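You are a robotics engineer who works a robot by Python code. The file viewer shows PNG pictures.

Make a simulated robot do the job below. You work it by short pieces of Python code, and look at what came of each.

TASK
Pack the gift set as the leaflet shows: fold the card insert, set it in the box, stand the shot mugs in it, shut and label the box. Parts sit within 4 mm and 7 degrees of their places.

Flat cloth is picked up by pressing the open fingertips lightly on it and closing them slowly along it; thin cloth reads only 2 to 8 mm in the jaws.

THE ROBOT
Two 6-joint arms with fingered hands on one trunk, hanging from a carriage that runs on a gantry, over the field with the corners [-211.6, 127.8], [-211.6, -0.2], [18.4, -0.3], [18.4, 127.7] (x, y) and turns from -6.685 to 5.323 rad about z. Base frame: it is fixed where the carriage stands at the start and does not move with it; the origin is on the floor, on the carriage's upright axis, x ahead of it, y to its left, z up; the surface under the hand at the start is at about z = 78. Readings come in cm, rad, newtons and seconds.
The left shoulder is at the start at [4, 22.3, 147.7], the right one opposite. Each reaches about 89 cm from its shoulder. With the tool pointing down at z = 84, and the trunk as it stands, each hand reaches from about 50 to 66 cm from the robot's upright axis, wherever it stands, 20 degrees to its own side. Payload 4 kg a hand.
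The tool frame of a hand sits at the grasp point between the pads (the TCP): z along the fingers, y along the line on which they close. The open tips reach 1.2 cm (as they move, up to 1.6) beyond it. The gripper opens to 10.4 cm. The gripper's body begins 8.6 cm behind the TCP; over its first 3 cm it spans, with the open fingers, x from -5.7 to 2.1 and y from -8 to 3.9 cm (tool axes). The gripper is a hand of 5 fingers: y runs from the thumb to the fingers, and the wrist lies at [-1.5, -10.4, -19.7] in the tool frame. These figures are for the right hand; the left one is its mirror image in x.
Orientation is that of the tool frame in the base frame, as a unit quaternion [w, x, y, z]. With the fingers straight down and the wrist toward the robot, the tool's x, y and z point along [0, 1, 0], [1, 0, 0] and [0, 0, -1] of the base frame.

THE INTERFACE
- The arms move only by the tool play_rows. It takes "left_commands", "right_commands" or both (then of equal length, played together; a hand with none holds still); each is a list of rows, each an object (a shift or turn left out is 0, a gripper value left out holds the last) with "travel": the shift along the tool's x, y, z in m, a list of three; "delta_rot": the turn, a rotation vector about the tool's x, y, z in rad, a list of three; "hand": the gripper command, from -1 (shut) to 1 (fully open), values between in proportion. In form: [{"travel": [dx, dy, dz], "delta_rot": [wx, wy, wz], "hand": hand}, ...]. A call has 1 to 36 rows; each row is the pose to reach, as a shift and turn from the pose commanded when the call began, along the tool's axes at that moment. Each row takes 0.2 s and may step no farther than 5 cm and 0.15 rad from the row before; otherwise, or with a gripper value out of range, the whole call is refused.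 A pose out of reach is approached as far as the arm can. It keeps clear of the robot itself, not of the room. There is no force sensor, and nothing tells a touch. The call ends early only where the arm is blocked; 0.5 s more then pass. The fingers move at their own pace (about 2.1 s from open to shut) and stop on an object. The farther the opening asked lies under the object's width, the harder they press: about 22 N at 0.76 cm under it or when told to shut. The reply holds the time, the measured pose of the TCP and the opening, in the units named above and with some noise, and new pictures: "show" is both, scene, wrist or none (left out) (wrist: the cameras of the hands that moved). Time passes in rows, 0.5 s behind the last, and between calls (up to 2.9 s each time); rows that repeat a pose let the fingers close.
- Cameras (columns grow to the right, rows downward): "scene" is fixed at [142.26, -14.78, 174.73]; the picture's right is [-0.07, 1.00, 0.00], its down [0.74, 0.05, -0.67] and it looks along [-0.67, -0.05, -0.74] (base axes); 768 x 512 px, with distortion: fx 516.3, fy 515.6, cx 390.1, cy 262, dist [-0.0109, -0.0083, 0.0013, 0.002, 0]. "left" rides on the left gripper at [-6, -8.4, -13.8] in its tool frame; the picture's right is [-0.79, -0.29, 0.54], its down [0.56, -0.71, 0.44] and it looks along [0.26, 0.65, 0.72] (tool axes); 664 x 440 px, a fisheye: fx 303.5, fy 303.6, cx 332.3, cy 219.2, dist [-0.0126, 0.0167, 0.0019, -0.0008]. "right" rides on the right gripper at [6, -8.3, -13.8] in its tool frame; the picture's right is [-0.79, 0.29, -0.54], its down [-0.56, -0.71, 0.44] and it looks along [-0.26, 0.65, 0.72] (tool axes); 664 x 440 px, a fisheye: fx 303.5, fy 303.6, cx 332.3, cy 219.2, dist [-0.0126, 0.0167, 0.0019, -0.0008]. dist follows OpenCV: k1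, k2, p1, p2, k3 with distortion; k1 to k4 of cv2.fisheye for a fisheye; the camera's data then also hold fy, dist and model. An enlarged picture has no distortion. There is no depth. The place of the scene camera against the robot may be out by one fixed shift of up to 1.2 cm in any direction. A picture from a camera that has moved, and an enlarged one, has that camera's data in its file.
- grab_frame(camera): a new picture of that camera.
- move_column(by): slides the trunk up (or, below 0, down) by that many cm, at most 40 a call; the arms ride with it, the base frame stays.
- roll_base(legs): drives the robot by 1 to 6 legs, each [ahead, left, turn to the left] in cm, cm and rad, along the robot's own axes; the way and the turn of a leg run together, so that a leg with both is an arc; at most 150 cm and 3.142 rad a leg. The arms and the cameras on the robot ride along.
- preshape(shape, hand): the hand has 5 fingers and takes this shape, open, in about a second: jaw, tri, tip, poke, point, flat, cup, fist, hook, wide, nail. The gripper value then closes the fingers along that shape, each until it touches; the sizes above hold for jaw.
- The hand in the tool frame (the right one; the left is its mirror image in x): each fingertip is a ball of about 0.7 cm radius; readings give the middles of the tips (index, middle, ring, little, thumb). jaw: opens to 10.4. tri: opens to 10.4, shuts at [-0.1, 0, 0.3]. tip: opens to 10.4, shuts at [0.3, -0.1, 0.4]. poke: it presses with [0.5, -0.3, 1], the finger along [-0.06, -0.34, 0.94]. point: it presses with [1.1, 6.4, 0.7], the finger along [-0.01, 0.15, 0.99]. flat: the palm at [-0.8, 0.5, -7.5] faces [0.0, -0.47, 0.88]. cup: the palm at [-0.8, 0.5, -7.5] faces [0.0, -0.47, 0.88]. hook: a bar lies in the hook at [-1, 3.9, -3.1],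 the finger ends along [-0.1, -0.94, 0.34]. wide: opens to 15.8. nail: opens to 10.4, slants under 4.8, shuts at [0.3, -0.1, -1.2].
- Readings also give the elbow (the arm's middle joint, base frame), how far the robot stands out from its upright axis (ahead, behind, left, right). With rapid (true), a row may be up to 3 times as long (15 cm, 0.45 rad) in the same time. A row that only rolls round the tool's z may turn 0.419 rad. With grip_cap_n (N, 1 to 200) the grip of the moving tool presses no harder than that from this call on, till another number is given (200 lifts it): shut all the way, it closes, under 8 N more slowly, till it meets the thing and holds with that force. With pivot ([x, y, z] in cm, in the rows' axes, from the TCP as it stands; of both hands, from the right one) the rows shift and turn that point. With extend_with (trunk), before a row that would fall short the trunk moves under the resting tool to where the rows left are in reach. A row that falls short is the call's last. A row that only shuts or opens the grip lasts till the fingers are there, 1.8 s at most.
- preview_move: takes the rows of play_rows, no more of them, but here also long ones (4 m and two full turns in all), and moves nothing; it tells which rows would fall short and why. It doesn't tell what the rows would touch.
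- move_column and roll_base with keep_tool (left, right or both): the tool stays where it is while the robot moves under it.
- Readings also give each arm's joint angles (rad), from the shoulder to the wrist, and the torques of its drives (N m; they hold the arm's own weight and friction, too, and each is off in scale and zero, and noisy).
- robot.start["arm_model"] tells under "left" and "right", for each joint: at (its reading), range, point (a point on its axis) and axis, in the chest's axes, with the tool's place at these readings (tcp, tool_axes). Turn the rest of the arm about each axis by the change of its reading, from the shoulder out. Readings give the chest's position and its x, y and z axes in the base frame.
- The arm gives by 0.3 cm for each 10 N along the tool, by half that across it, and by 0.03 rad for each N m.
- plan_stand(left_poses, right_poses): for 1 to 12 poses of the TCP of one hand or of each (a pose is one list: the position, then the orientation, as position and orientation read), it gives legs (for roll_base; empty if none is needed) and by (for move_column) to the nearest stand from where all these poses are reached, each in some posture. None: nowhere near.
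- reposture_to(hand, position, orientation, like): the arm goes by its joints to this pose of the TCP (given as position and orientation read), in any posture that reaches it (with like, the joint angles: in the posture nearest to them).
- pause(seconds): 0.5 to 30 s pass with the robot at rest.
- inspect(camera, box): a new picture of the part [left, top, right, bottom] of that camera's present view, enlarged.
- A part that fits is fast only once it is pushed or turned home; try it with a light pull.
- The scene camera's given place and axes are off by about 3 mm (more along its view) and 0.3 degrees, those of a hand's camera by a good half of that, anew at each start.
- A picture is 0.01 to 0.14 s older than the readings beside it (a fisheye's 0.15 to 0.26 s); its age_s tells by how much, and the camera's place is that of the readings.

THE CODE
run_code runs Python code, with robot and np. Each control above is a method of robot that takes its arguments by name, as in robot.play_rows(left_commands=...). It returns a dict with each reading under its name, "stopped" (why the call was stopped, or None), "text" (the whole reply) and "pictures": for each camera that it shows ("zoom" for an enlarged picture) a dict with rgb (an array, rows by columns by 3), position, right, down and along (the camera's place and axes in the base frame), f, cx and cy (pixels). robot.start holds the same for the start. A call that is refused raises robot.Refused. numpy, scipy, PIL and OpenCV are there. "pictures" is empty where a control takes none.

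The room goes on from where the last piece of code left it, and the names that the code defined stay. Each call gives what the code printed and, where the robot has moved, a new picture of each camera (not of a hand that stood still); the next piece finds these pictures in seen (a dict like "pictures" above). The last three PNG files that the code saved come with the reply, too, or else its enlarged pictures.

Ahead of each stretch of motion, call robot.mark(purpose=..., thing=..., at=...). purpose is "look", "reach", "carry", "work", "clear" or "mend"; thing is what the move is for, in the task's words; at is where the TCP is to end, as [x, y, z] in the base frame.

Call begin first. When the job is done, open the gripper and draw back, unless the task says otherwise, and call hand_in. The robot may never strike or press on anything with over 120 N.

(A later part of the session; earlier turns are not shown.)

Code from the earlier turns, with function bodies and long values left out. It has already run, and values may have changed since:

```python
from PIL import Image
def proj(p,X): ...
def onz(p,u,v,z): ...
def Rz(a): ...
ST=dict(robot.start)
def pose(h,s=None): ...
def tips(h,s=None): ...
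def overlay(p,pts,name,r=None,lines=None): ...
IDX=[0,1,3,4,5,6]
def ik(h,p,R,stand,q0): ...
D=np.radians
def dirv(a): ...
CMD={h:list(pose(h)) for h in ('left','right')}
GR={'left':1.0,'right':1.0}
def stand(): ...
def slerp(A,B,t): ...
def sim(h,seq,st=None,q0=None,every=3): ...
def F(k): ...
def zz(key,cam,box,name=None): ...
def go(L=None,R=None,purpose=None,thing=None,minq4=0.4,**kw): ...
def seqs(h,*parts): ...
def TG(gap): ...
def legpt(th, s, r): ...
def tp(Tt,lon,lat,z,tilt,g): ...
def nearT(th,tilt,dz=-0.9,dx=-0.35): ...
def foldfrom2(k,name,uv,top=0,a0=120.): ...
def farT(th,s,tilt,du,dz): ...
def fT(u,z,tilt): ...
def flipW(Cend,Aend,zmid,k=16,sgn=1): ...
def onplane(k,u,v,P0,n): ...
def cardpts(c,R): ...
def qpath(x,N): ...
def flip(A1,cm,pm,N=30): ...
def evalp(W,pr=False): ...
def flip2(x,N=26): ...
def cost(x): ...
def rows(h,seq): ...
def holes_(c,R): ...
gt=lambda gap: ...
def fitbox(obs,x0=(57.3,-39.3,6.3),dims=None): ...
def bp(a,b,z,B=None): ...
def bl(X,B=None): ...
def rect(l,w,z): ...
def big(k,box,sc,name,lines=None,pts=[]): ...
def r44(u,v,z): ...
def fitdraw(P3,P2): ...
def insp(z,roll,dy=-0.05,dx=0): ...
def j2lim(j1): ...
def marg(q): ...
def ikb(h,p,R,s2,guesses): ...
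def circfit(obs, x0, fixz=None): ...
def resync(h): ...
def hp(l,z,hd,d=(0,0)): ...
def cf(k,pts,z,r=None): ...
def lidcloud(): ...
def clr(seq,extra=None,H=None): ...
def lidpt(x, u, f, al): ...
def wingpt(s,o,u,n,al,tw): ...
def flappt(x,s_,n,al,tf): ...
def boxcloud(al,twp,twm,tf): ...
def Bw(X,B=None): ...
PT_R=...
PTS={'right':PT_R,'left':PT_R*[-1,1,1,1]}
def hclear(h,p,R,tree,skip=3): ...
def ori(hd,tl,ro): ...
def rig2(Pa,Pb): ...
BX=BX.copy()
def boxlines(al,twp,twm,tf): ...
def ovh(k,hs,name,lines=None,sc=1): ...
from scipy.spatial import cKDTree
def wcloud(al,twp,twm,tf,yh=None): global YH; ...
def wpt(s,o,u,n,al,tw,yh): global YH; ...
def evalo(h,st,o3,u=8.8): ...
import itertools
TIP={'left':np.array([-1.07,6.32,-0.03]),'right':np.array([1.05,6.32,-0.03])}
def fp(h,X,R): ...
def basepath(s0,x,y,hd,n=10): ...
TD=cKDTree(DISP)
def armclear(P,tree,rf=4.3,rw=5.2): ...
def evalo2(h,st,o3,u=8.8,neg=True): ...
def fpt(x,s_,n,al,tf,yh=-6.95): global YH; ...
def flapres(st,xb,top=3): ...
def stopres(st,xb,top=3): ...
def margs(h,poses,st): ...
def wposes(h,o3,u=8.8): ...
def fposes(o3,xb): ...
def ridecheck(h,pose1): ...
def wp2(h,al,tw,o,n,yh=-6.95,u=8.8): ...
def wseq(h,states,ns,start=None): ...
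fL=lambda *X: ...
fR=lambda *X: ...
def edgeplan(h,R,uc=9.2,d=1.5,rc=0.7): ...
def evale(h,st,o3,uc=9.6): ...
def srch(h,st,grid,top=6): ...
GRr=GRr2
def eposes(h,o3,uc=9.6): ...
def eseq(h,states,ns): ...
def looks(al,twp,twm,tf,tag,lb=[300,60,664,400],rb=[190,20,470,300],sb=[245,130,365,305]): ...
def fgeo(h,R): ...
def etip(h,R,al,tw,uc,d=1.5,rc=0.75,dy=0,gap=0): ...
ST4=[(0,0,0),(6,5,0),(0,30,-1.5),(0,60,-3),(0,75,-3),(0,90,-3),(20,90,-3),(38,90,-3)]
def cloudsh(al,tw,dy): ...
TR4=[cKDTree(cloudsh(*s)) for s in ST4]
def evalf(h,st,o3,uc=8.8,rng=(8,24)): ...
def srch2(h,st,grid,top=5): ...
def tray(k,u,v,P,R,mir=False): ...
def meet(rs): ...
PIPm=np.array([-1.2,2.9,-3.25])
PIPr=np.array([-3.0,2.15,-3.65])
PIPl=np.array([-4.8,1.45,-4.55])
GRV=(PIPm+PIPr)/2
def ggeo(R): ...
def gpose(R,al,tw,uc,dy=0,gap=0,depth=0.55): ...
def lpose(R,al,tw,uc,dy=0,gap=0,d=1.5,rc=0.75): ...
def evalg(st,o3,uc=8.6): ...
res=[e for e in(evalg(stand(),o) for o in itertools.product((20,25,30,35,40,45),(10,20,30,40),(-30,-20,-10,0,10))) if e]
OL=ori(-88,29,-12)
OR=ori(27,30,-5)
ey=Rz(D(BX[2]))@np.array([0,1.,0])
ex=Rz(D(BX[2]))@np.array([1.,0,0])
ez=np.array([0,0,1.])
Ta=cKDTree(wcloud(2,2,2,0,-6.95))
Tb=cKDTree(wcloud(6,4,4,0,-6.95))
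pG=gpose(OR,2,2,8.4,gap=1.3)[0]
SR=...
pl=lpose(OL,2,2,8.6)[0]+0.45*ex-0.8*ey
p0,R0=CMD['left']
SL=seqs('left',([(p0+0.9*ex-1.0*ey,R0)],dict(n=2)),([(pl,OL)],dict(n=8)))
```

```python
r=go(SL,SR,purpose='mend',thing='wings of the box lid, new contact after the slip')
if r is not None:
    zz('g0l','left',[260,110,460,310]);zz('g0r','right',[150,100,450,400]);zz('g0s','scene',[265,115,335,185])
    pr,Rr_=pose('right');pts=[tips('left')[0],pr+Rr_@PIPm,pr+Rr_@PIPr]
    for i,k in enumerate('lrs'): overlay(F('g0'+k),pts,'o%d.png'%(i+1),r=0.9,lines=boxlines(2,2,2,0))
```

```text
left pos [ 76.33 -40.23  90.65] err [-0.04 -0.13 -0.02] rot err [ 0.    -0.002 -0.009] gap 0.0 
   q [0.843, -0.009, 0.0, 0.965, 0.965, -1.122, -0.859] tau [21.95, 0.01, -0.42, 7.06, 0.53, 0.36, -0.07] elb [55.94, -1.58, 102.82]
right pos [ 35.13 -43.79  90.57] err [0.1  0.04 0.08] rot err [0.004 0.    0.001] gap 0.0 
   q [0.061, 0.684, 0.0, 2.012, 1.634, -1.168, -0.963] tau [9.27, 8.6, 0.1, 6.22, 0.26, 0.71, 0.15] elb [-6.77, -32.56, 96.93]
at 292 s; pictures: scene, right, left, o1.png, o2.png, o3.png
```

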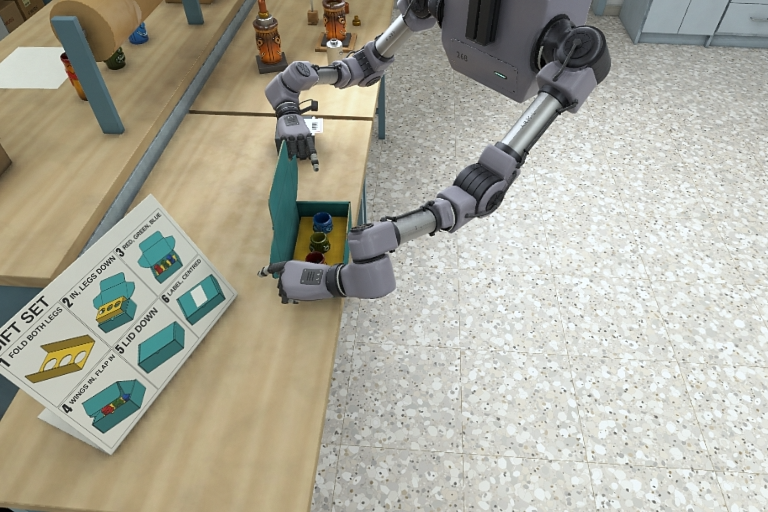

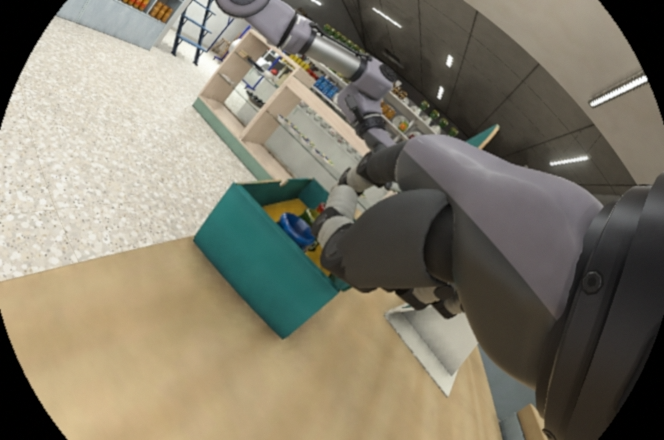

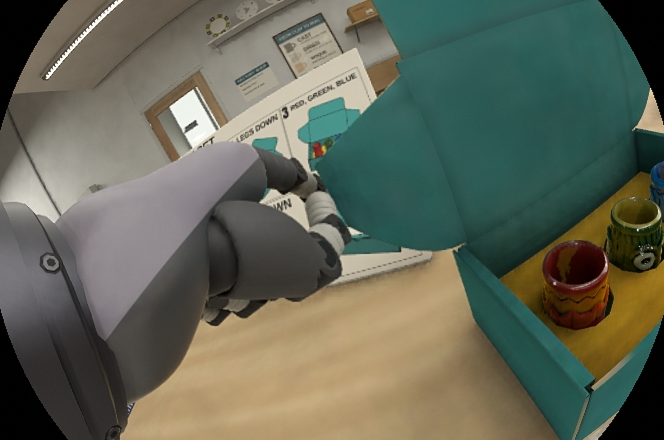

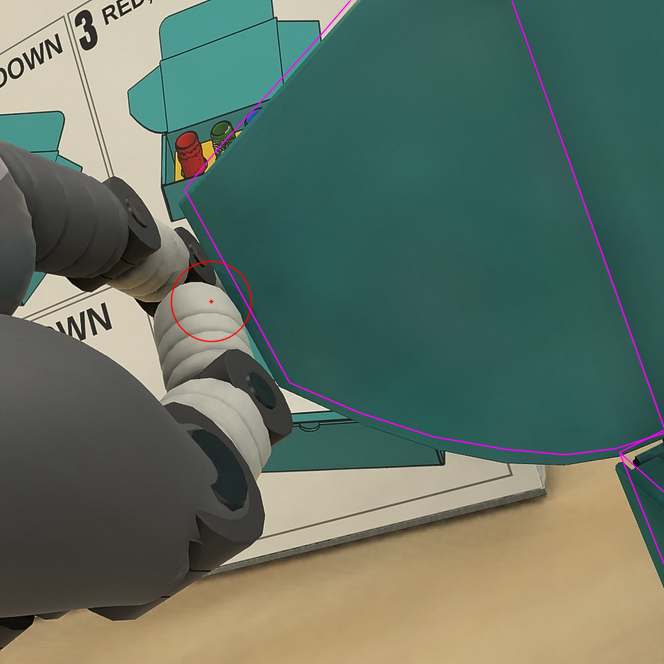

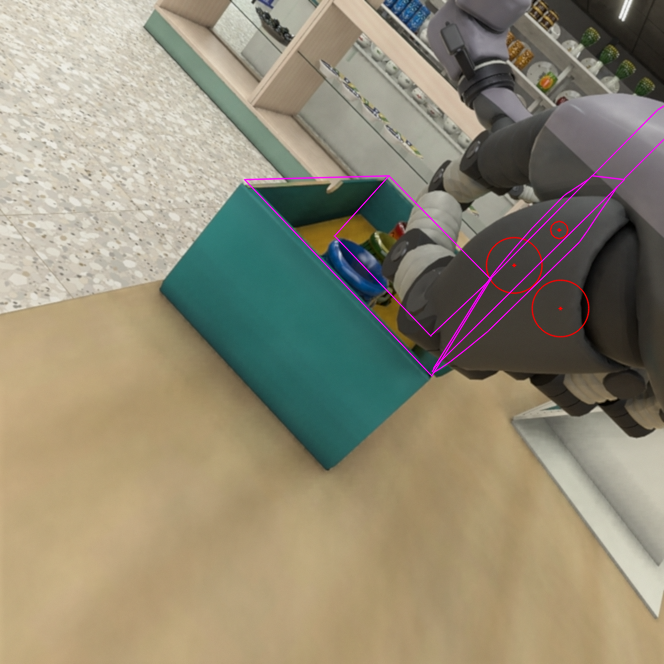

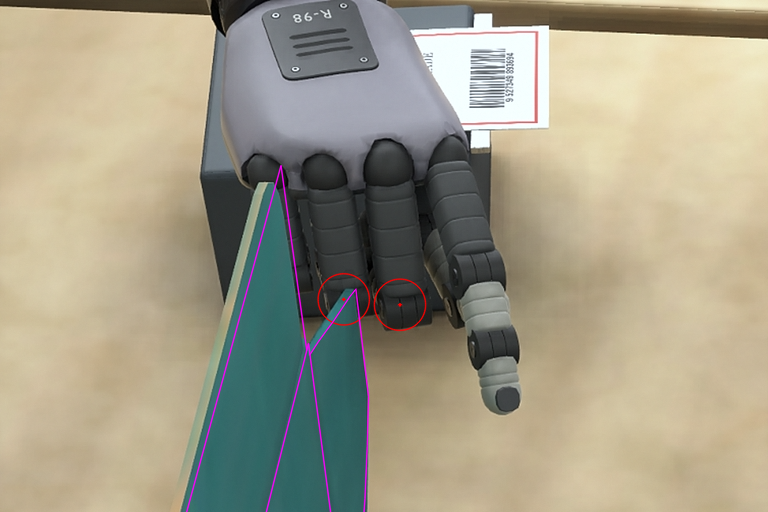

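```python
def both(states,ns):
    L=[];R_=[]
    for a,b,n in zip(states[:-1],states[1:],ns):
        for t in np.linspace(0,1,n+1)[1:]:
            al,tw,dy=np.array(a)*(1-t)+np.array(b)*t
            L.append(lpose(OL,al,tw,8.6,dy)+(GR['left'],));R_.append(gpose(OR,al,tw,8.4,dy)+(GR['right'],))
    return L,R_
gl,gr=GR['left'],GR['right']
T=lpose(OL,2,2,8.6)[0];G=gpose(OR,2,2,8.4)[0]-0.12*ey
SL=[(T+0.4*ex-0.9*ey,OL,gl),(T+0.2*ex-1.0*ey,OL,gl),(T-1.0*ey,OL,gl),(T-0.3*ey,OL,gl),(T+0.5*ey,OL,gl),(T+1.25*ey,OL,gl)]
SR=[(G-0.7*ex,OR,gr),(G-0.25*ex,OR,gr),(G,OR,gr),(G+0.3*ey,OR,gr),(G+0.7*ey,OR,gr),(G+1.15*ey,OR,gr)]
a,b=both([(7,5,0),(5,14,0),(3,23,0)],(2,3));SL+=a;SR+=b
print([bl(p+R@TIP['left']).round(2).tolist() for p,R,g in SL]);print([bl(p+R@GRV).round(2).tolist() for p,R,g in SR])
r=go(SL,SR,purpose='work',thing='wings of the box lid')
def looks(al,twp,twm,tf,tag,dy=0,lb=[280,60,664,440],sb=[255,115,365,305],rb=None):
    zz(tag+'l','left',lb);zz(tag+'s','scene',sb);Ls=[L+dy*ey for L in boxlines(al,twp,twm,tf)]
    pr,Rr_=pose('right');pts=[tips('left')[0],pr+Rr_@PIPm,pr+Rr_@PIPr]
    overlay(F(tag+'l'),pts,'o1.png',r=0.7,lines=Ls);overlay(F(tag+'s'),pts,'o2.png',r=0.7,lines=Ls)
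    if rb: zz(tag+'r','right',rb);overlay(F(tag+'r'),pts,'o3.png',r=0.7,lines=Ls)
    else: zz(tag+'z','scene',[270,120,335,185]);overlay(F(tag+'z'),pts,'o3.png',r=0.9,lines=Ls)
if r is not None: looks(3,23,23,0,'g1')
```

```text
[[19.05, -8.54, 93.93], [18.85, -8.64, 93.93], [18.65, -8.64, 93.93], [18.65, -7.94, 93.93], [18.65, -7.14, 93.93], [18.65, -6.39, 93.93], [18.58, -6.14, 93.78], [18.47, -5.75, 93.77], [18.38, -5.49, 93.77], [18.27, -5.24, 93.77], [18.14, -5.0, 93.79]]
[[-19.49, -6.5, 94.89], [-19.04, -6.5, 94.89], [-18.79, -6.5, 94.89], [-18.79, -6.2, 94.89], [-18.79, -5.8, 94.89], [-18.79, -5.35, 94.89], [-18.7, -4.89, 94.73], [-18.59, -4.5, 94.72], [-18.49, -4.24, 94.72], [-18.38, -3.99, 94.73], [-18.24, -3.74, 94.75]]
left pos [ 75.24 -36.6   90.49] err [-0.    0.1  -0.04] rot err [ 0.001  0.004 -0.002] gap 0.0 
   q [0.71, 0.023, 0.0, 1.199, 0.958, -1.189, -0.77] tau [19.54, -2.02, -0.47, 6.93, 1.11, -0.22, -0.1] elb [54.94, 0.94, 99.17]
right pos [ 36.75 -41.21  90.3 ] err [-0.01 -0.02 -0.05] rot err [ 0.    -0.004 -0.006] gap 0.0 
   q [0.04, 0.586, 0.0, 2.079, 1.52, -1.194, -0.908] tau [9.59, 6.26, 0.04, 7.06, 0.75, 1.06, 0.05] elb [-5.02, -30.18, 95.15]
at 294 s; pictures: scene, right, left, o1.png, o2.png, o3.png
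```

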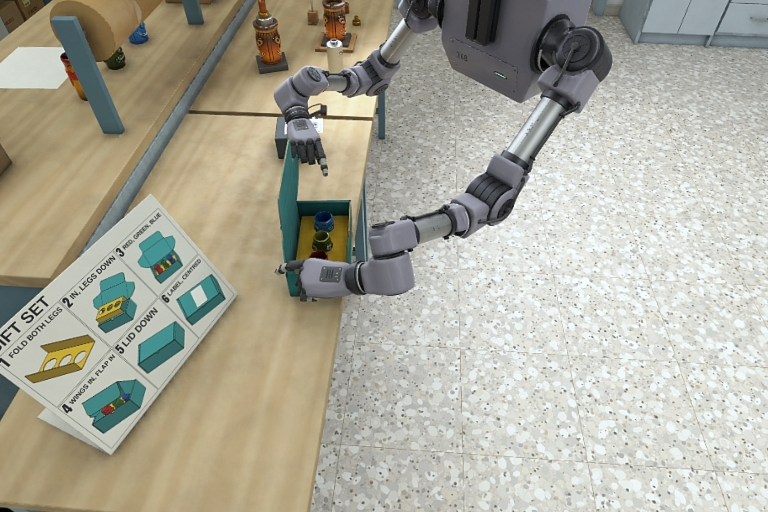

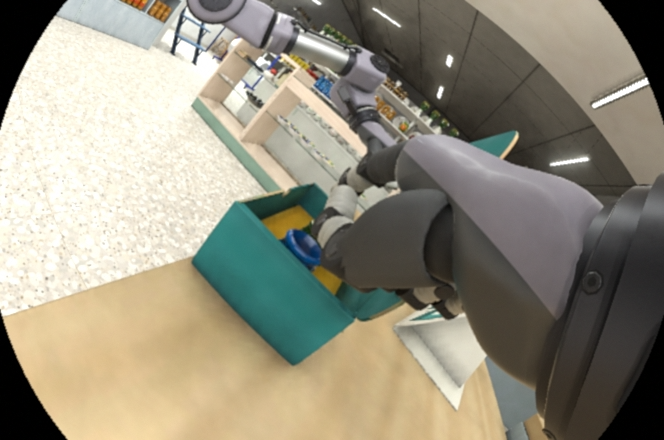

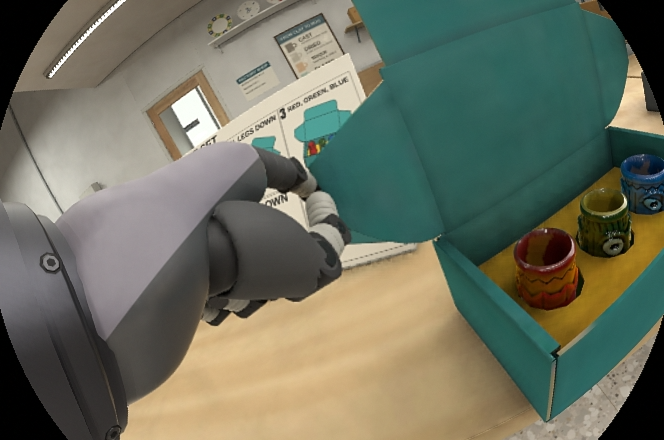

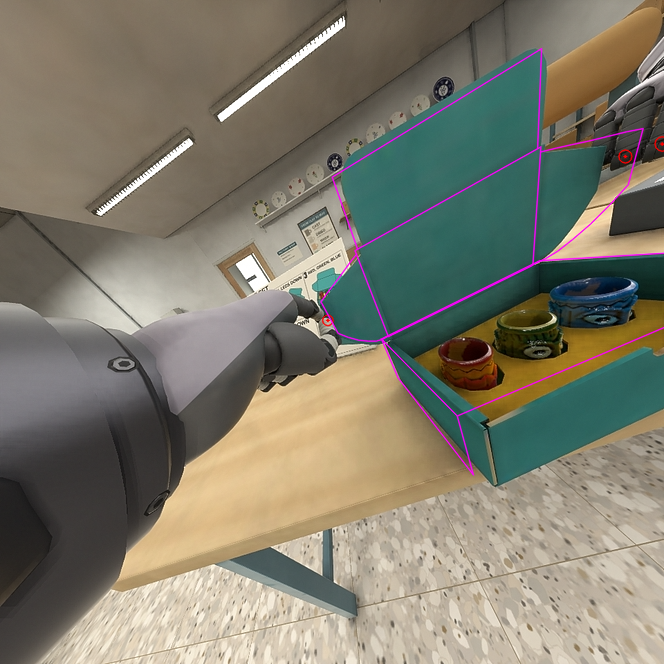

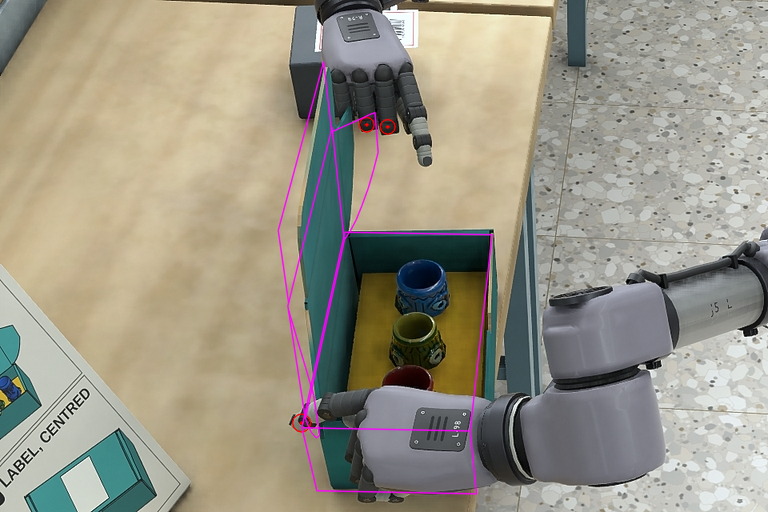

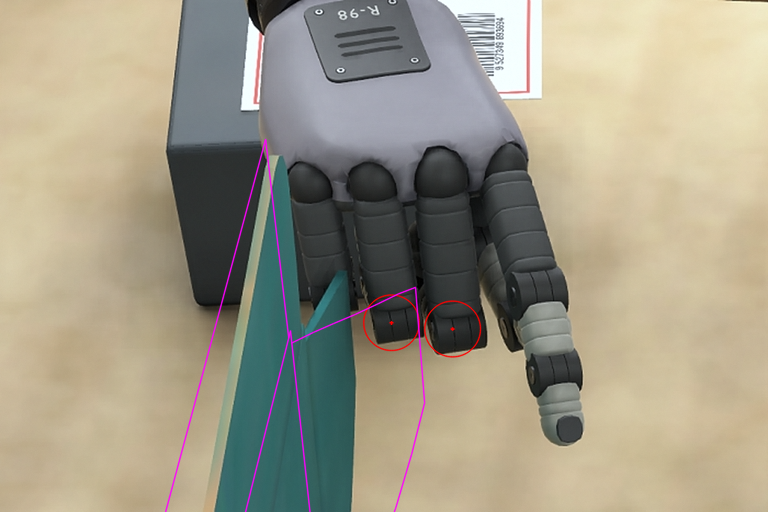

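```python
zz('h1s','scene',[283,135,313,165],'x1.png');zz('h1r','right',[330,260,450,380],'x2.png');zz('h1l','left',[270,120,400,250],'x3.png')
obs=[('g1s',(1,-1,0),330,490),('g1s',(-1,1,1),494,229),('g1s',(-1,-1,1),351,231),('g1l',(1,1,0),497,486),('g1l',(1,1,1),485,424),('g1l',(1,-1,1),385,345)]
x=fitbox(obs,(55.7,-37.4,5),[24.7,14.1,8.35])
BXc=BX.copy();BX[:3]=x
ey=Rz(D(BX[2]))@np.array([0,1.,0]);ex=Rz(D(BX[2]))@np.array([1.,0,0])
pr,Rr_=pose('right');print([bl(pr+Rr_@P_).round(2) for P_ in(PIPm,PIPr,PIPl)],bl(tips('left')[0]).round(2))
print('corner',bl(onz(F('g1z'),342,272,96.6)).round(2),'root',bl(onz(F('g1z'),302,340,99.25)).round(2))
```

```text
[ 55.33 -37.35   4.97] [ 0.2 -3.6  0.6  1.  -6.3 -0.3 -2.6  3.1  0.   4.6  3.3 -9.4]
[array([-17.75,  -2.78,  94.65]), array([-17.96,  -4.75,  94.75]), array([-18.38,  -6.77,  95.31])] [18.49 -6.36 93.92]
corner [-18.14  -6.11  96.6 ] root [-11.09  -6.24  99.25]
at 294 s; pictures: x1.png, x2.png, x3.png
```

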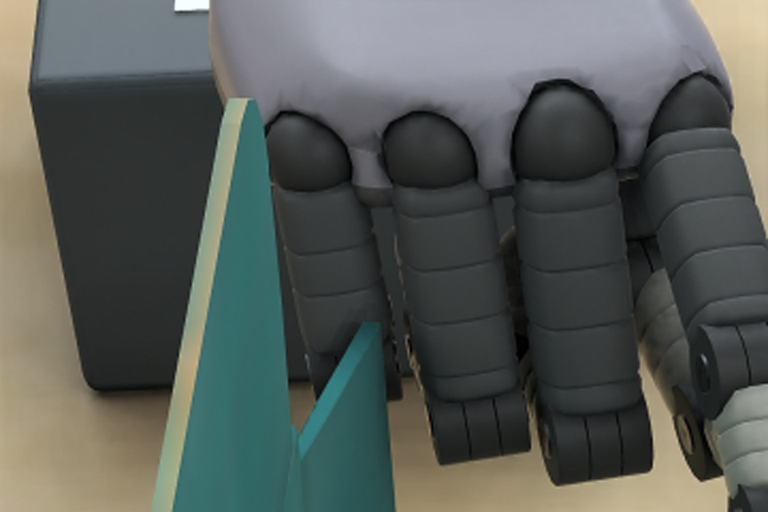

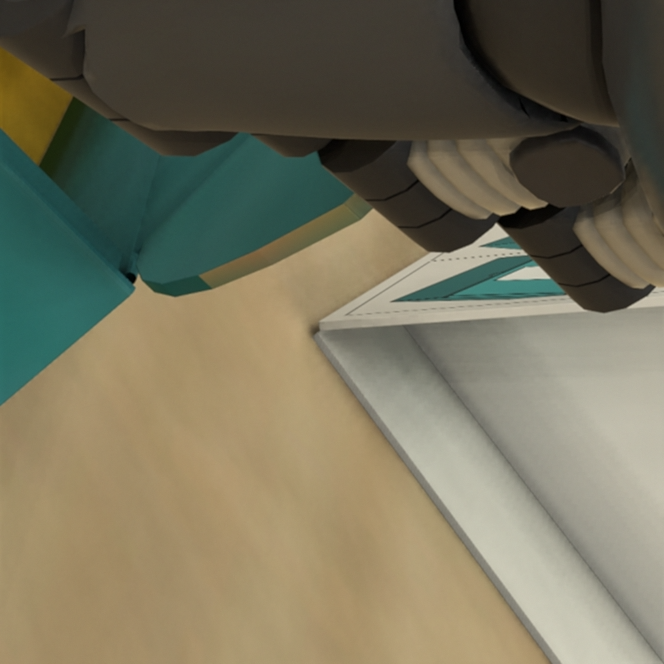

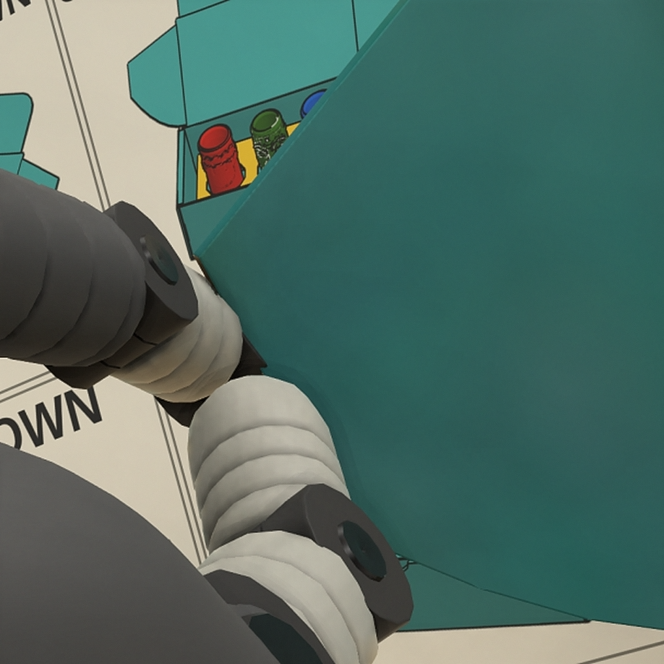

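```python
Image.fromarray(F('x2r')['rgb'][130:300,90:290]).resize((800,680),Image.BICUBIC).save('x1.png')
Pq=np.array([55.15,-27.14,81.7]);Rq=ori(-80,10,-40)
for P_ in(PIPm,PIPr,PIPl,PIPm-[0,.8,0],np.array([1.15,6.29,0]),np.array([1.76,3.15,-2.72]),np.array([1.2,5.5,-4.4])):
    print(P_,((proj(F('x2r'),Pq+Rq@(P_*[-1,1,1]))-[90,130])*4).round())
zz('h2l','left',[600,0,664,110],'x2.png')
```

```text
[-1.2   2.9  -3.25] [519. 489.]
[-3.    2.15 -3.65] [510. 508.]
[-4.8   1.45 -4.55] [507. 496.]
[-1.2   2.1  -3.25] [463. 490.]
[1.15 6.29 0.  ] [697. 636.]
[ 1.76  3.15 -2.72] [463. 448.]
[ 1.2  5.5 -4.4] [654. 349.]
at 294 s; pictures: x1.png, x2.png
```

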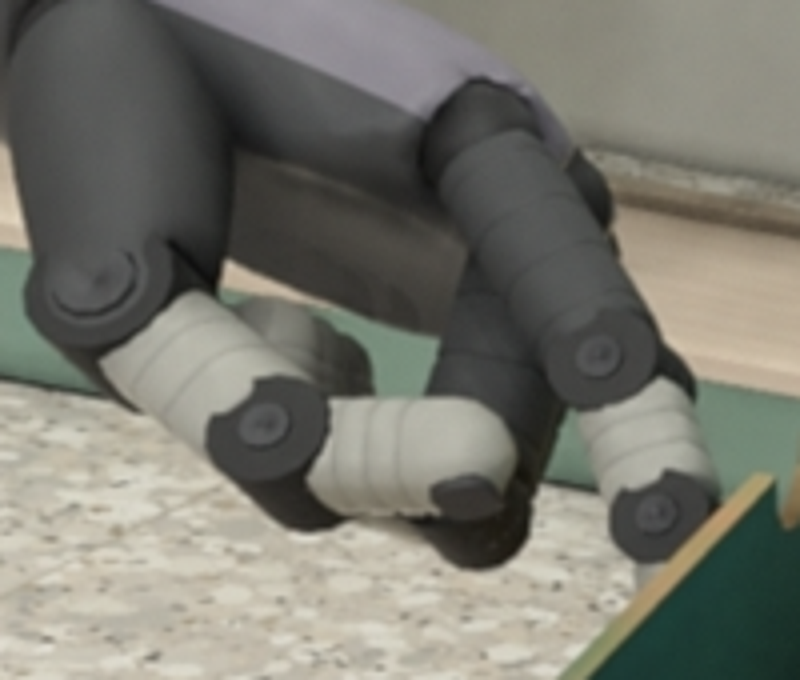

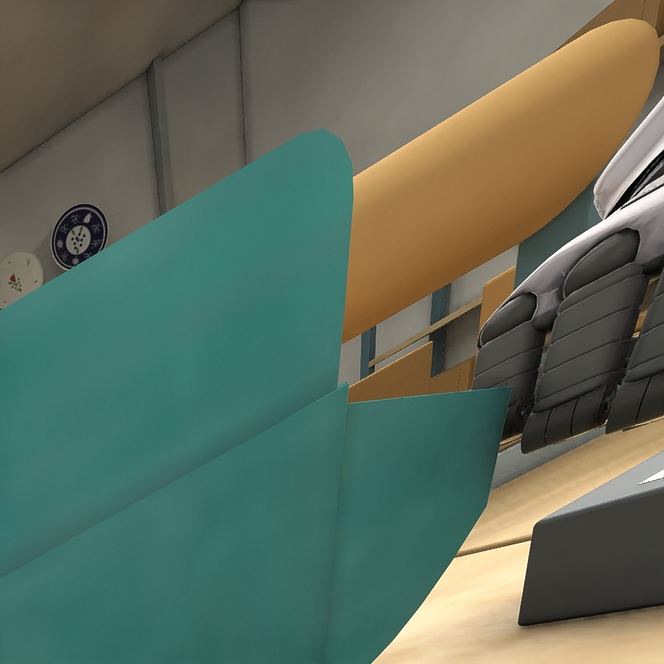

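```python
PIPm=np.array([-1.2,2.3,-3.05]);PIPr=np.array([-3.0,1.55,-3.45]);PIPl=np.array([-4.8,0.85,-4.35])
for i,pp,mc,dp in((7,PIPm,(-1,2.8,-8.0),(-1.05,-0.4,-3.7)),(10,PIPr,(-3.2,2.5,-8.0),(-2.8,-0.9,-4.3)),(13,PIPl,(-5.1,1.7,-8.2),(-4.5,-1.1,-5.1))):
    PT_R[i]=np.r_[pp,0.95];PT_R[i+1]=np.r_[dp,0.9];PT_R[i+2]=np.r_[(pp+mc)/2,0.95]
PT_R[4]=[1.2,5.2,-4.4,1.0]
PTS['right']=PT_R.copy();PTS['left']=PT_R*[-1,1,1,1];PTS['left'][0,:3]=TIP['left']
def rel(h,steps):
    p,R=CMD[h];return [(p+a*ex+b*ey+(s[2] if len(s)>2 else 0)*ez,R,GR[h]) for s in steps for a,b in [s[:2]]]
SR=rel('right',[(0.12,0.45),(0.25,0.9),(0.4,1.3),(0.6,1.65),(0.8,1.95),(0.95,2.15)])
SL=rel('left',[(0,0),(-0.05,0.0),(-0.2,0.3),(-0.35,0.6),(-0.5,0.85),(-0.65,1.05)])
r=go(SL,SR,purpose='work',thing='wings of the box lid')
if r is not None: looks(3,27,27,0,'g2')
```

```text
left pos [ 74.5  -35.66  90.7 ] err [-0.    0.05  0.17] rot err [ 0.001  0.004 -0.001] gap 0.0 
   q [0.665, 0.026, 0.0, 1.281, 0.949, -1.208, -0.738] tau [18.74, -1.91, -0.46, 7.18, 1.29, -0.25, -0.12] elb [54.27, 2.08, 98.07]
right pos [ 37.42 -38.95  90.3 ] err [-0.1   0.02 -0.05] rot err [ 0.    -0.004 -0.006] gap 0.0 
   q [0.016, 0.517, 0.0, 2.14, 1.438, -1.223, -0.866] tau [8.73, 4.95, -0.06, 7.15, 0.67, 0.94, 0.09] elb [-3.99, -28.09, 93.73]
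at 296 s; pictures: scene, right, left, o1.png, o2.png, o3.png
```

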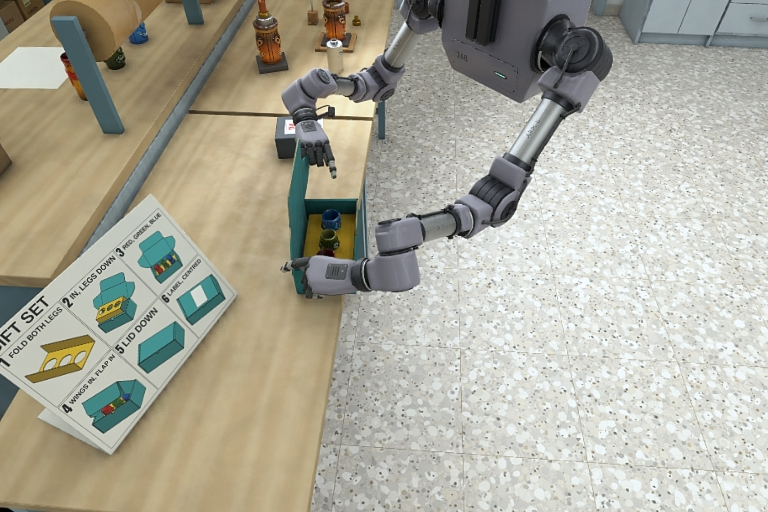

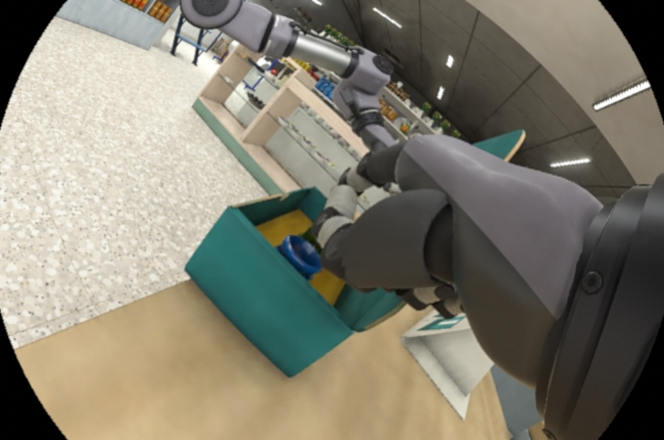

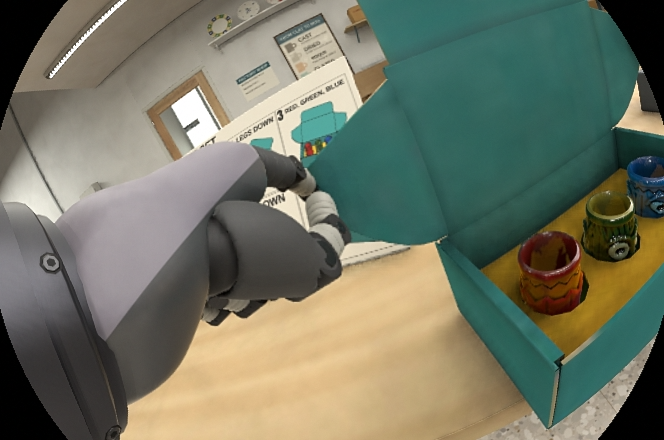

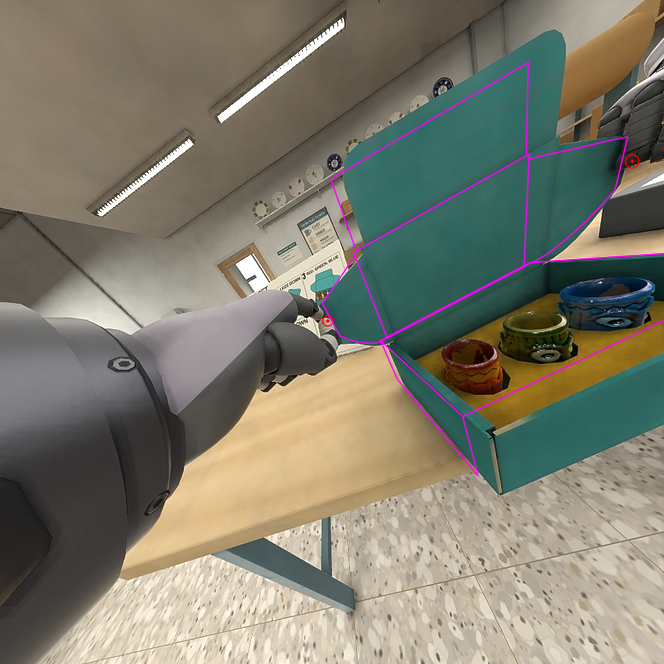

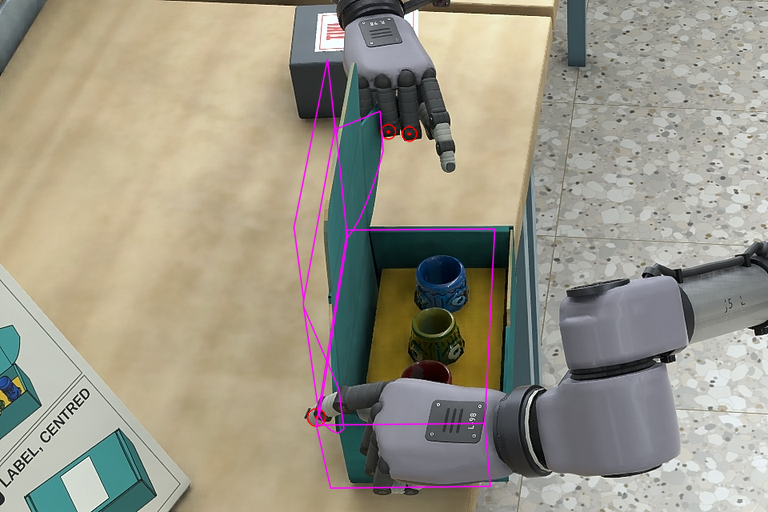

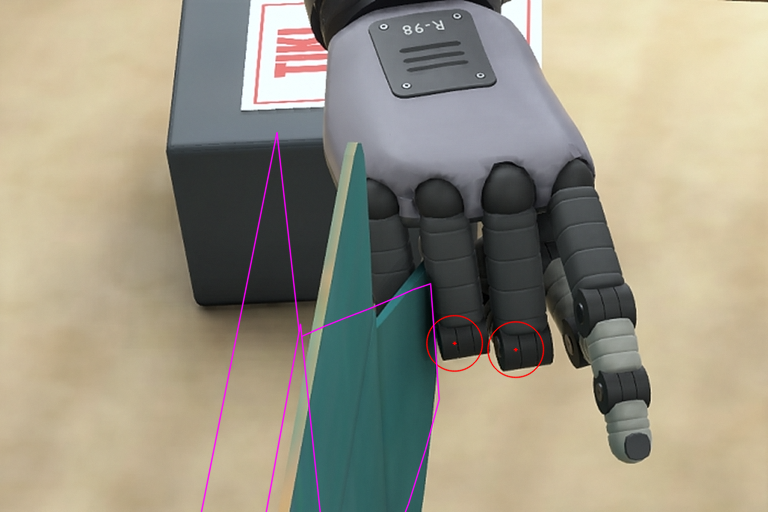

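```python
zz('i1l','left',[270,120,400,250],'x3.png');zz('i1s','scene',[288,135,318,165],'x1.png');zz('i2l','left',[590,0,664,110],'x2.png')
obs=[('g2s',(1,-1,0),348,483),('g2s',(-1,1,1),513,225),('g2s',(-1,-1,1),371,227),('g2l',(1,1,0),502,494),('g2l',(1,1,1),493,433),('g2l',(1,-1,1),391,345),('g2l',(-1,-1,1),546,262)]
x=fitbox(obs[:-1],(55.0,-35.4,4),[24.7,14.1,8.35])
BXd=BX.copy();BX[:3]=x
ey=Rz(D(BX[2]))@np.array([0,1.,0]);ex=Rz(D(BX[2]))@np.array([1.,0,0])
pr,Rr_=pose('right');print([bl(pr+Rr_@P_).round(2) for P_ in(PIPm,PIPr,PIPl)],bl(tips('left')[0]).round(2))
print('corner',bl(onz(F('g2z'),428,260,96.6)).round(2),'root',bl(onz(F('g2z'),377,322,99.25)).round(2))
print(ST['right_fingertips'],ST['left_fingertips'])
```

```text
[ 54.53 -35.69   3.96] [ 0.2 -3.8  2.7  1.3 -4.6 -2.7  0.5  1.8 -0.6  2.  -4.4 -6.9]
[array([-16.56,  -2.77,  94.17]), array([-16.74,  -4.75,  94.28]), array([-17.13,  -6.76,  94.84])] [18.74 -6.67 93.95]
corner [-18.    -5.46  96.6 ] root [-11.2   -5.98  99.25]
[[1.13, 6.23, -0.01], [-1.0, -0.66, -5.73], [-2.65, -1.0, -6.26], [-4.23, -1.06, -6.76], [1.87, 3.09, -2.71]] [[-1.04, 6.26, -0.04], [1.03, -0.72, -5.7], [2.67, -1.02, -6.27], [4.24, -1.23, -6.7], [-1.76, 3.15, -2.72]]
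at 296 s; pictures: x3.png, x1.png, x2.png
```

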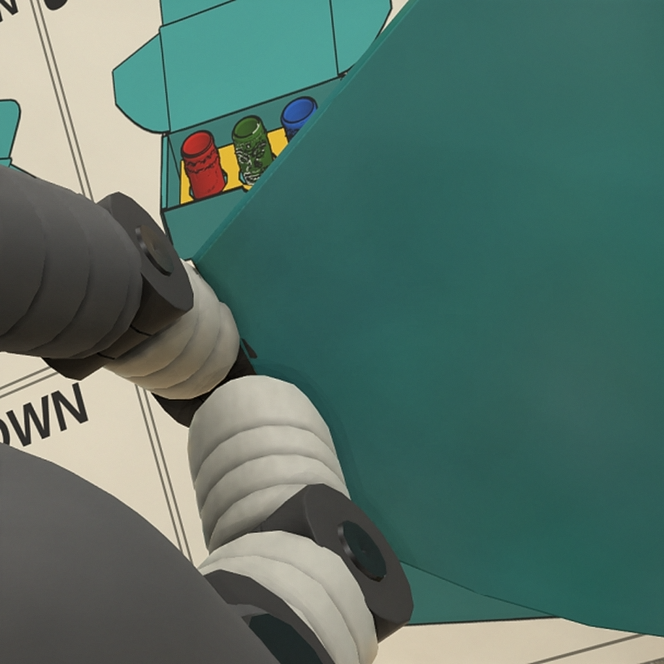

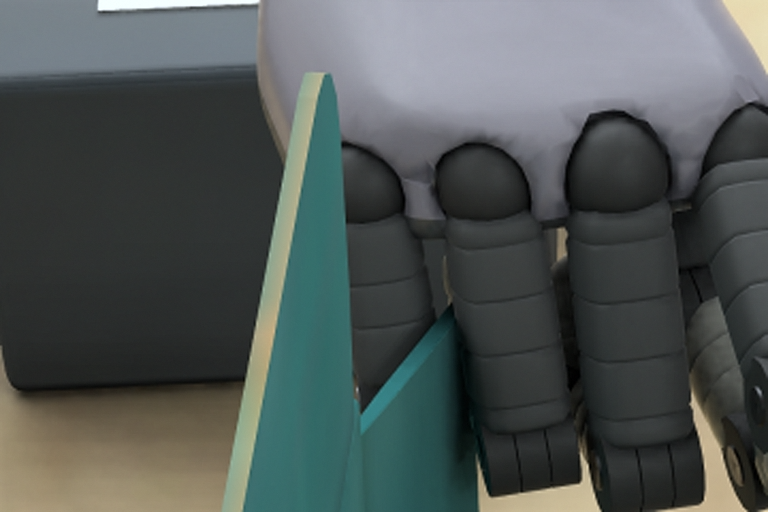

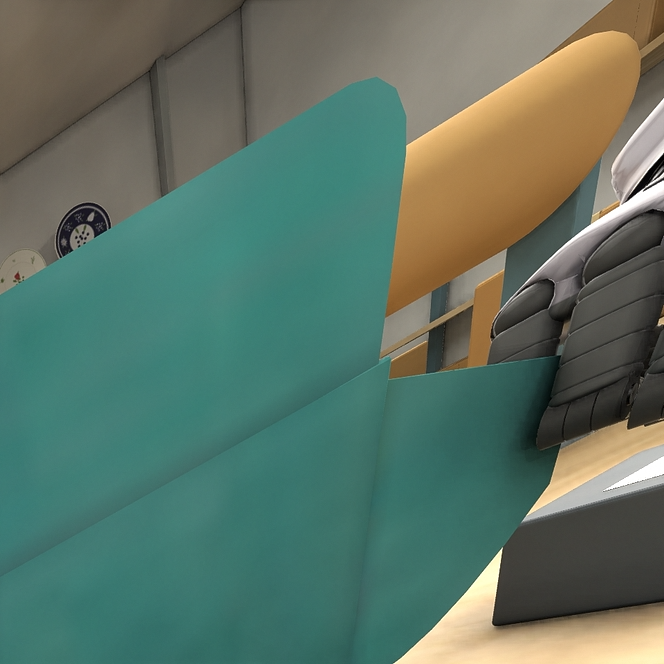

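```python
Bn=BX.copy();Bn[:2]+=2.0*ex[:2]
for o3 in((-88,29,-12),(-80,20,-30),(-80,10,-40),(-80,10,-50),(-70,0,-50),(-80,20,-40)):
    R=ori(*o3);out=[];q=np.array(ST['left_joint angles'])
    for X in((12,10,90),(0,9.5,83.5),(-0.3,7.75,83.5),(0,1.8,83.5)):
        p,_=fp('left',bp(*X,Bn),R);q,e,P=ik('left',p,R,stand(),q);out.append((round(e,2),round(float(marg(q)),2),round(float(q[1]),2)))
    print(o3,out)
# right: groove at an angle, with the box back in place
BXnow=BX.copy();BX[:3]=[56.9,-41.4,4.0];GRV=(PIPm+PIPr)/2
TR5=[cKDTree(cloudsh(al,tw,0)) for al,tw in((2,3),(5,25),(5,55),(5,90),(38,90))]
for o3 in itertools.product((55,60,65),(20,30,40),(-25,-15,-5)):
    R=ori(*o3);psi,dz,w=ggeo(R)
    if not 24<psi<38: continue
    out=[];q=np.array(ST['right_joint angles'])
    for (al,tw),T in zip(((2,3),(5,25)),TR5):
        p=bp(*wingpt(-1,7.0,8.4,0,al,tw))-0.45*(Rz(D(BX[2]))@dirv(psi))-R@GRV
        q,e,P=ik('right',p,R,stand(),q);idx=[i for i in range(30) if i not in(7,10)];S=PTS['right'][idx];d=T.query(p+S[:,:3]@R.T)[0]-S[:,3]
        out.append((round(e,1),round(float(marg(q)),2),round(float(d.min()),1),idx[d.argmin()],round(float(armclear(P,TD)),1)))
    print(o3,round(psi),round(dz,1),out,q[IDX].round(2))
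BX[:]=BXnow
```

```text
(-88, 29, -12) [(0.0, 0.58, 0.3), (0.0, 0.38, -0.03), (0.0, 0.18, -0.08), (0.02, -0.15, -0.19)]
(-80, 20, -30) [(0.0, 0.62, 0.31), (0.0, 0.51, 0.01), (0.0, 0.38, -0.04), (0.02, 0.1, -0.15)]
(-80, 10, -40) [(0.0, 0.43, 0.31), (0.0, 0.45, 0.04), (0.0, 0.44, -0.01), (0.02, 0.34, -0.11)]
(-80, 10, -50) [(0.0, 0.41, 0.33), (0.0, 0.46, 0.1), (0.0, 0.45, 0.06), (0.0, 0.47, -0.05)]
(-70, 0, -50) [(0.0, 0.43, 0.31), (0.0, 0.43, 0.02), (0.0, 0.43, -0.03), (0.02, 0.22, -0.14)]
(-80, 20, -40) [(0.01, 0.58, 0.34), (0.0, 0.61, 0.09), (0.0, 0.59, 0.04), (0.0, 0.48, -0.07)]
(55, 20, -5) 24 -0.3 [(0.0, 0.04, 0.5, 12, 9.0), (0.0, 0.07, 0.6, 9, 8.7)] [ 0.46  0.43  1.67  1.53 -1.88 -1.21]
(60, 20, -15) 25 -0.5 [(0.0, 0.13, 0.5, 12, 8.9), (0.0, 0.16, 0.5, 12, 8.8)] [ 0.41  0.45  1.71  1.55 -1.79 -1.36]
(60, 20, -5) 29 -0.3 [(0.2, -0.04, 0.5, 12, 9.3), (0.0, -0.02, 0.5, 12, 8.7)] [ 0.5   0.4   1.6   1.53 -1.97 -1.27]
(60, 30, -5) 28 -0.1 [(0.0, -0.01, 0.8, 9, 9.5), (0.0, 0.04, 0.8, 9, 8.8)] [ 0.5   0.43  1.49  1.69 -1.91 -1.31]
(60, 40, -5) 28 0.1 [(0.0, 0.0, 1.0, 9, 9.7), (0.0, 0.06, 1.0, 9, 8.3)] [ 0.51  0.44  1.37  1.84 -1.89 -1.37]
(65, 20, -25) 24 -0.8 [(0.0, 0.22, 0.5, 12, 9.0), (0.0, 0.26, 0.6, 12, 8.8)] [ 0.37  0.48  1.73  1.59 -1.69 -1.53]
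(65, 20, -15) 30 -0.5 [(0.0, 0.04, 0.5, 12, 9.0), (0.0, 0.07, 0.5, 12, 8.7)] [ 0.46  0.43  1.64  1.56 -1.88 -1.42]
(65, 20, -5) 34 -0.3 [(2.7, -0.04, 0.5, 12, 9.7), (1.9, -0.04, 0.5, 12, 8.9)] [ 0.55  0.37  1.53  1.52 -1.99 -1.33]
(65, 30, -15) 28 -0.4 [(0.0, 0.07, 0.8, 12, 9.2), (0.0, 0.11, 0.9, 12, 8.6)] [ 0.46  0.45  1.53  1.72 -1.84 -1.45]
(65, 30, -5) 33 -0.1 [(2.0, -0.04, 0.8, 9, 10.0), (0.7, -0.04, 0.8, 9, 9.0)] [ 0.56  0.4   1.41  1.68 -1.99 -1.37]
(65, 40, -15) 27 -0.2 [(0.0, 0.07, 1.1, 12, 9.2), (0.0, 0.13, 1.2, 9, 7.9)] [ 0.47  0.46  1.41  1.87 -1.82 -1.49]
(65, 40, -5) 33 0.1 [(2.1, -0.04, 1.0, 9, 10.4), (0.3, -0.04, 1.0, 9, 8.9)] [ 0.57  0.41  1.28  1.82 -1.99 -1.41]
at 296 s; pictures: none, as the robot has not moved
```

```python
OLp=ori(-80,20,-38);OR2=ori(62,25,-20);print(ggeo(OR2))
pL0,RL0=CMD['left'];pR0,RR0=CMD['right']
BX[:2]+=2.0*ex[:2]
Tc=cKDTree(np.vstack([wcloud(3,6,4,0,-6.95),[bp(x,7.05,z) for x in np.linspace(-12,12,25) for z in(79,80,82,84)]]))
SL=seqs('left',([(pL0+2.0*ex,RL0)],dict(n=3)),([(pL0+3.1*ex-0.3*ey,RL0)],dict(n=2)),([fp('left',bp(22.5,-3,94.2),slerp(RL0,OLp,0.15)),fp('left',bp(20.5,5,92.5),slerp(RL0,OLp,0.45)),fp('left',bp(12,11,88.5),slerp(RL0,OLp,0.8)),fp('left',bp(2,10.6,84.2),OLp),fp('left',bp(-0.2,8.5,83.5),OLp)],dict(speed=0.8,smooth=1.0)),([fp('left',bp(0.1,1.9,83.5),OLp)],dict(n=9)))
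SR=seqs('right',([(pR0+2.0*ex,RR0)],dict(n=3)),([(pR0-2.5*ex-0.3*ey,RR0)],dict(n=5)),([(bp(-23.0,-8.5,94.9)-OR2@GRV,OR2)],dict(n=10)))
print(len(SL),[round(float(hclear('left',p,R,Tc,0)[0]),1) for p,R,g in SL]);print([round(float(hclear('right',p,R,Tc,0)[0]),1) for p,R,g in SR])
print('right vs moving box',[round(float(hclear('right',SR[-1][0]+d*ey,OR2,Tc,0)[0]),1) for d in(0,2,4,6)])
q=sim('left',SL,every=5);q=sim('right',SR,every=4)
```

```text
(np.float64(22.784478087475897), np.float64(-0.5816525341451346), np.float64(1.9037280082833634))
29 [-0.5, -0.5, 0.1, 0.6, 1.2, 1.4, 2.7, 4.7, 6.7, 8.9, 8.0, 5.9, 4.0, 3.2, 3.3, 3.2, 3.1, 2.4, 1.5, 0.8, 0.5, -0.0, -0.2, -0.4, -0.6, -0.3, -0.4, -0.7, -0.8]
[-0.2, -0.2, -0.3, -0.1, 0.1, 0.6, 1.3, 2.1, 2.1, 2.1, 2.3, 2.5, 2.8, 3.2, 3.5, 3.9, 4.1, 4.1]
right vs moving box [4.1, 3.7, 3.1, 3.0]
   4 [ 77.6 -35.8  90.5] e0.0 [ 0.76  0.06  1.12  1.01 -1.18 -0.82] elb [ 57.   2. 101.] wr [ 83. -17. 102.]
   9 [ 77.4 -25.2  89.6] e0.0 [ 0.58  0.27  1.36  1.24 -1.33 -0.64] elb [58. 10. 97.] wr [ 85.  -7. 101.]
   14 [ 66.  -18.4  84.8] e0.0 [ 0.2   0.32  1.74  1.34 -1.31 -0.44] elb [51. 19. 92.] wr [76. -1. 95.]
   19 [ 55.6 -21.3  80.7] e0.0 [ 0.05  0.05  1.83  1.11 -1.35 -0.44] elb [41. 16. 89.] wr [66. -4. 91.]
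   24 [ 56.1 -25.1  80.7] e0.0 [ 0.14 -0.03  1.73  1.04 -1.36 -0.46] elb [42. 12. 90.] wr [67. -8. 91.]
   28 [ 56.4 -27.9  80.7] e0.0 [ 0.21 -0.08  1.64  0.99 -1.35 -0.48] elb [42.  9. 91.] wr [ 67. -11.  91.]
left rows 29 worst 0.02 jump 0.09
   3 [ 38.6 -39.   90.3] e0.0 [ 0.04  0.48  2.13  1.41 -1.25 -0.86] elb [ -3. -28.  93.] wr [ 22. -47. 102.]
   7 [ 35.  -39.4  90.3] e0.0 [-0.06  0.68  2.16  1.56 -1.1  -0.9 ] elb [ -8. -30.  97.] wr [ 18. -48. 102.]
   11 [ 34.4 -41.7  90.5] e0.0 [ 0.06  0.71  2.02  1.73 -1.26 -1.15] elb [ -7. -33.  98.] wr [ 19. -52. 103.]
   15 [ 33.6 -44.6  90.6] e0.0 [ 0.21  0.68  1.83  1.81 -1.53 -1.41] elb [ -3. -35.  98.] wr [ 20. -57. 103.]
   17 [ 33.3 -45.3  90.7] e0.0 [ 0.26  0.66  1.78  1.82 -1.61 -1.47] elb [ -2. -36.  98.] wr [ 20. -58. 104.]
right rows 18 worst 0.02 jump 0.08
at 296 s; pictures: none, as the robot has not moved
```

```python
SL=[(p+(0.4 if i>16 else 0)*ez,R,g) for i,(p,R,g) in enumerate(SL)]
zmin=min(((p+PTS['left'][:,:3]@R.T)[:,2]-PTS['left'][:,3]).min() for p,R,g in SL);print(zmin)
if zmin>79.3:
    r=go(SL,SR,purpose='mend',thing='box, pushed back from the table edge')
    if r is not None:
        zz('j0s','scene',[245,115,385,310],'x1.png');zz('j0l','left',[100,0,500,260],'x2.png');zz('j0r','right',[120,100,420,400],'x3.png')
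```

```text
80.86826409862671
left pos [ 56.42 -27.83  81.19] err [0.02 0.08 0.11] rot err [ 0.    -0.001 -0.004] gap 0.0 
   q [0.204, -0.068, 0.0, 1.66, 0.998, -1.353, -0.466] tau [12.7, -2.32, -0.39, 6.79, 0.52, 0.41, -0.09] elb [42.4, 9.48, 90.3]
right pos [ 33.36 -45.39  90.73] err [ 0.02 -0.04  0.06] rot err [ 0.001  0.    -0.002] gap 0.0 
   q [0.274, 0.642, 0.0, 1.772, 1.799, -1.628, -1.468] tau [12.03, 8.41, 0.09, 5.8, 0.69, 0.42, 0.15] elb [-1.8, -35.71, 97.81]
at 302 s; pictures: scene, right, left, x1.png, x2.png, x3.png
```

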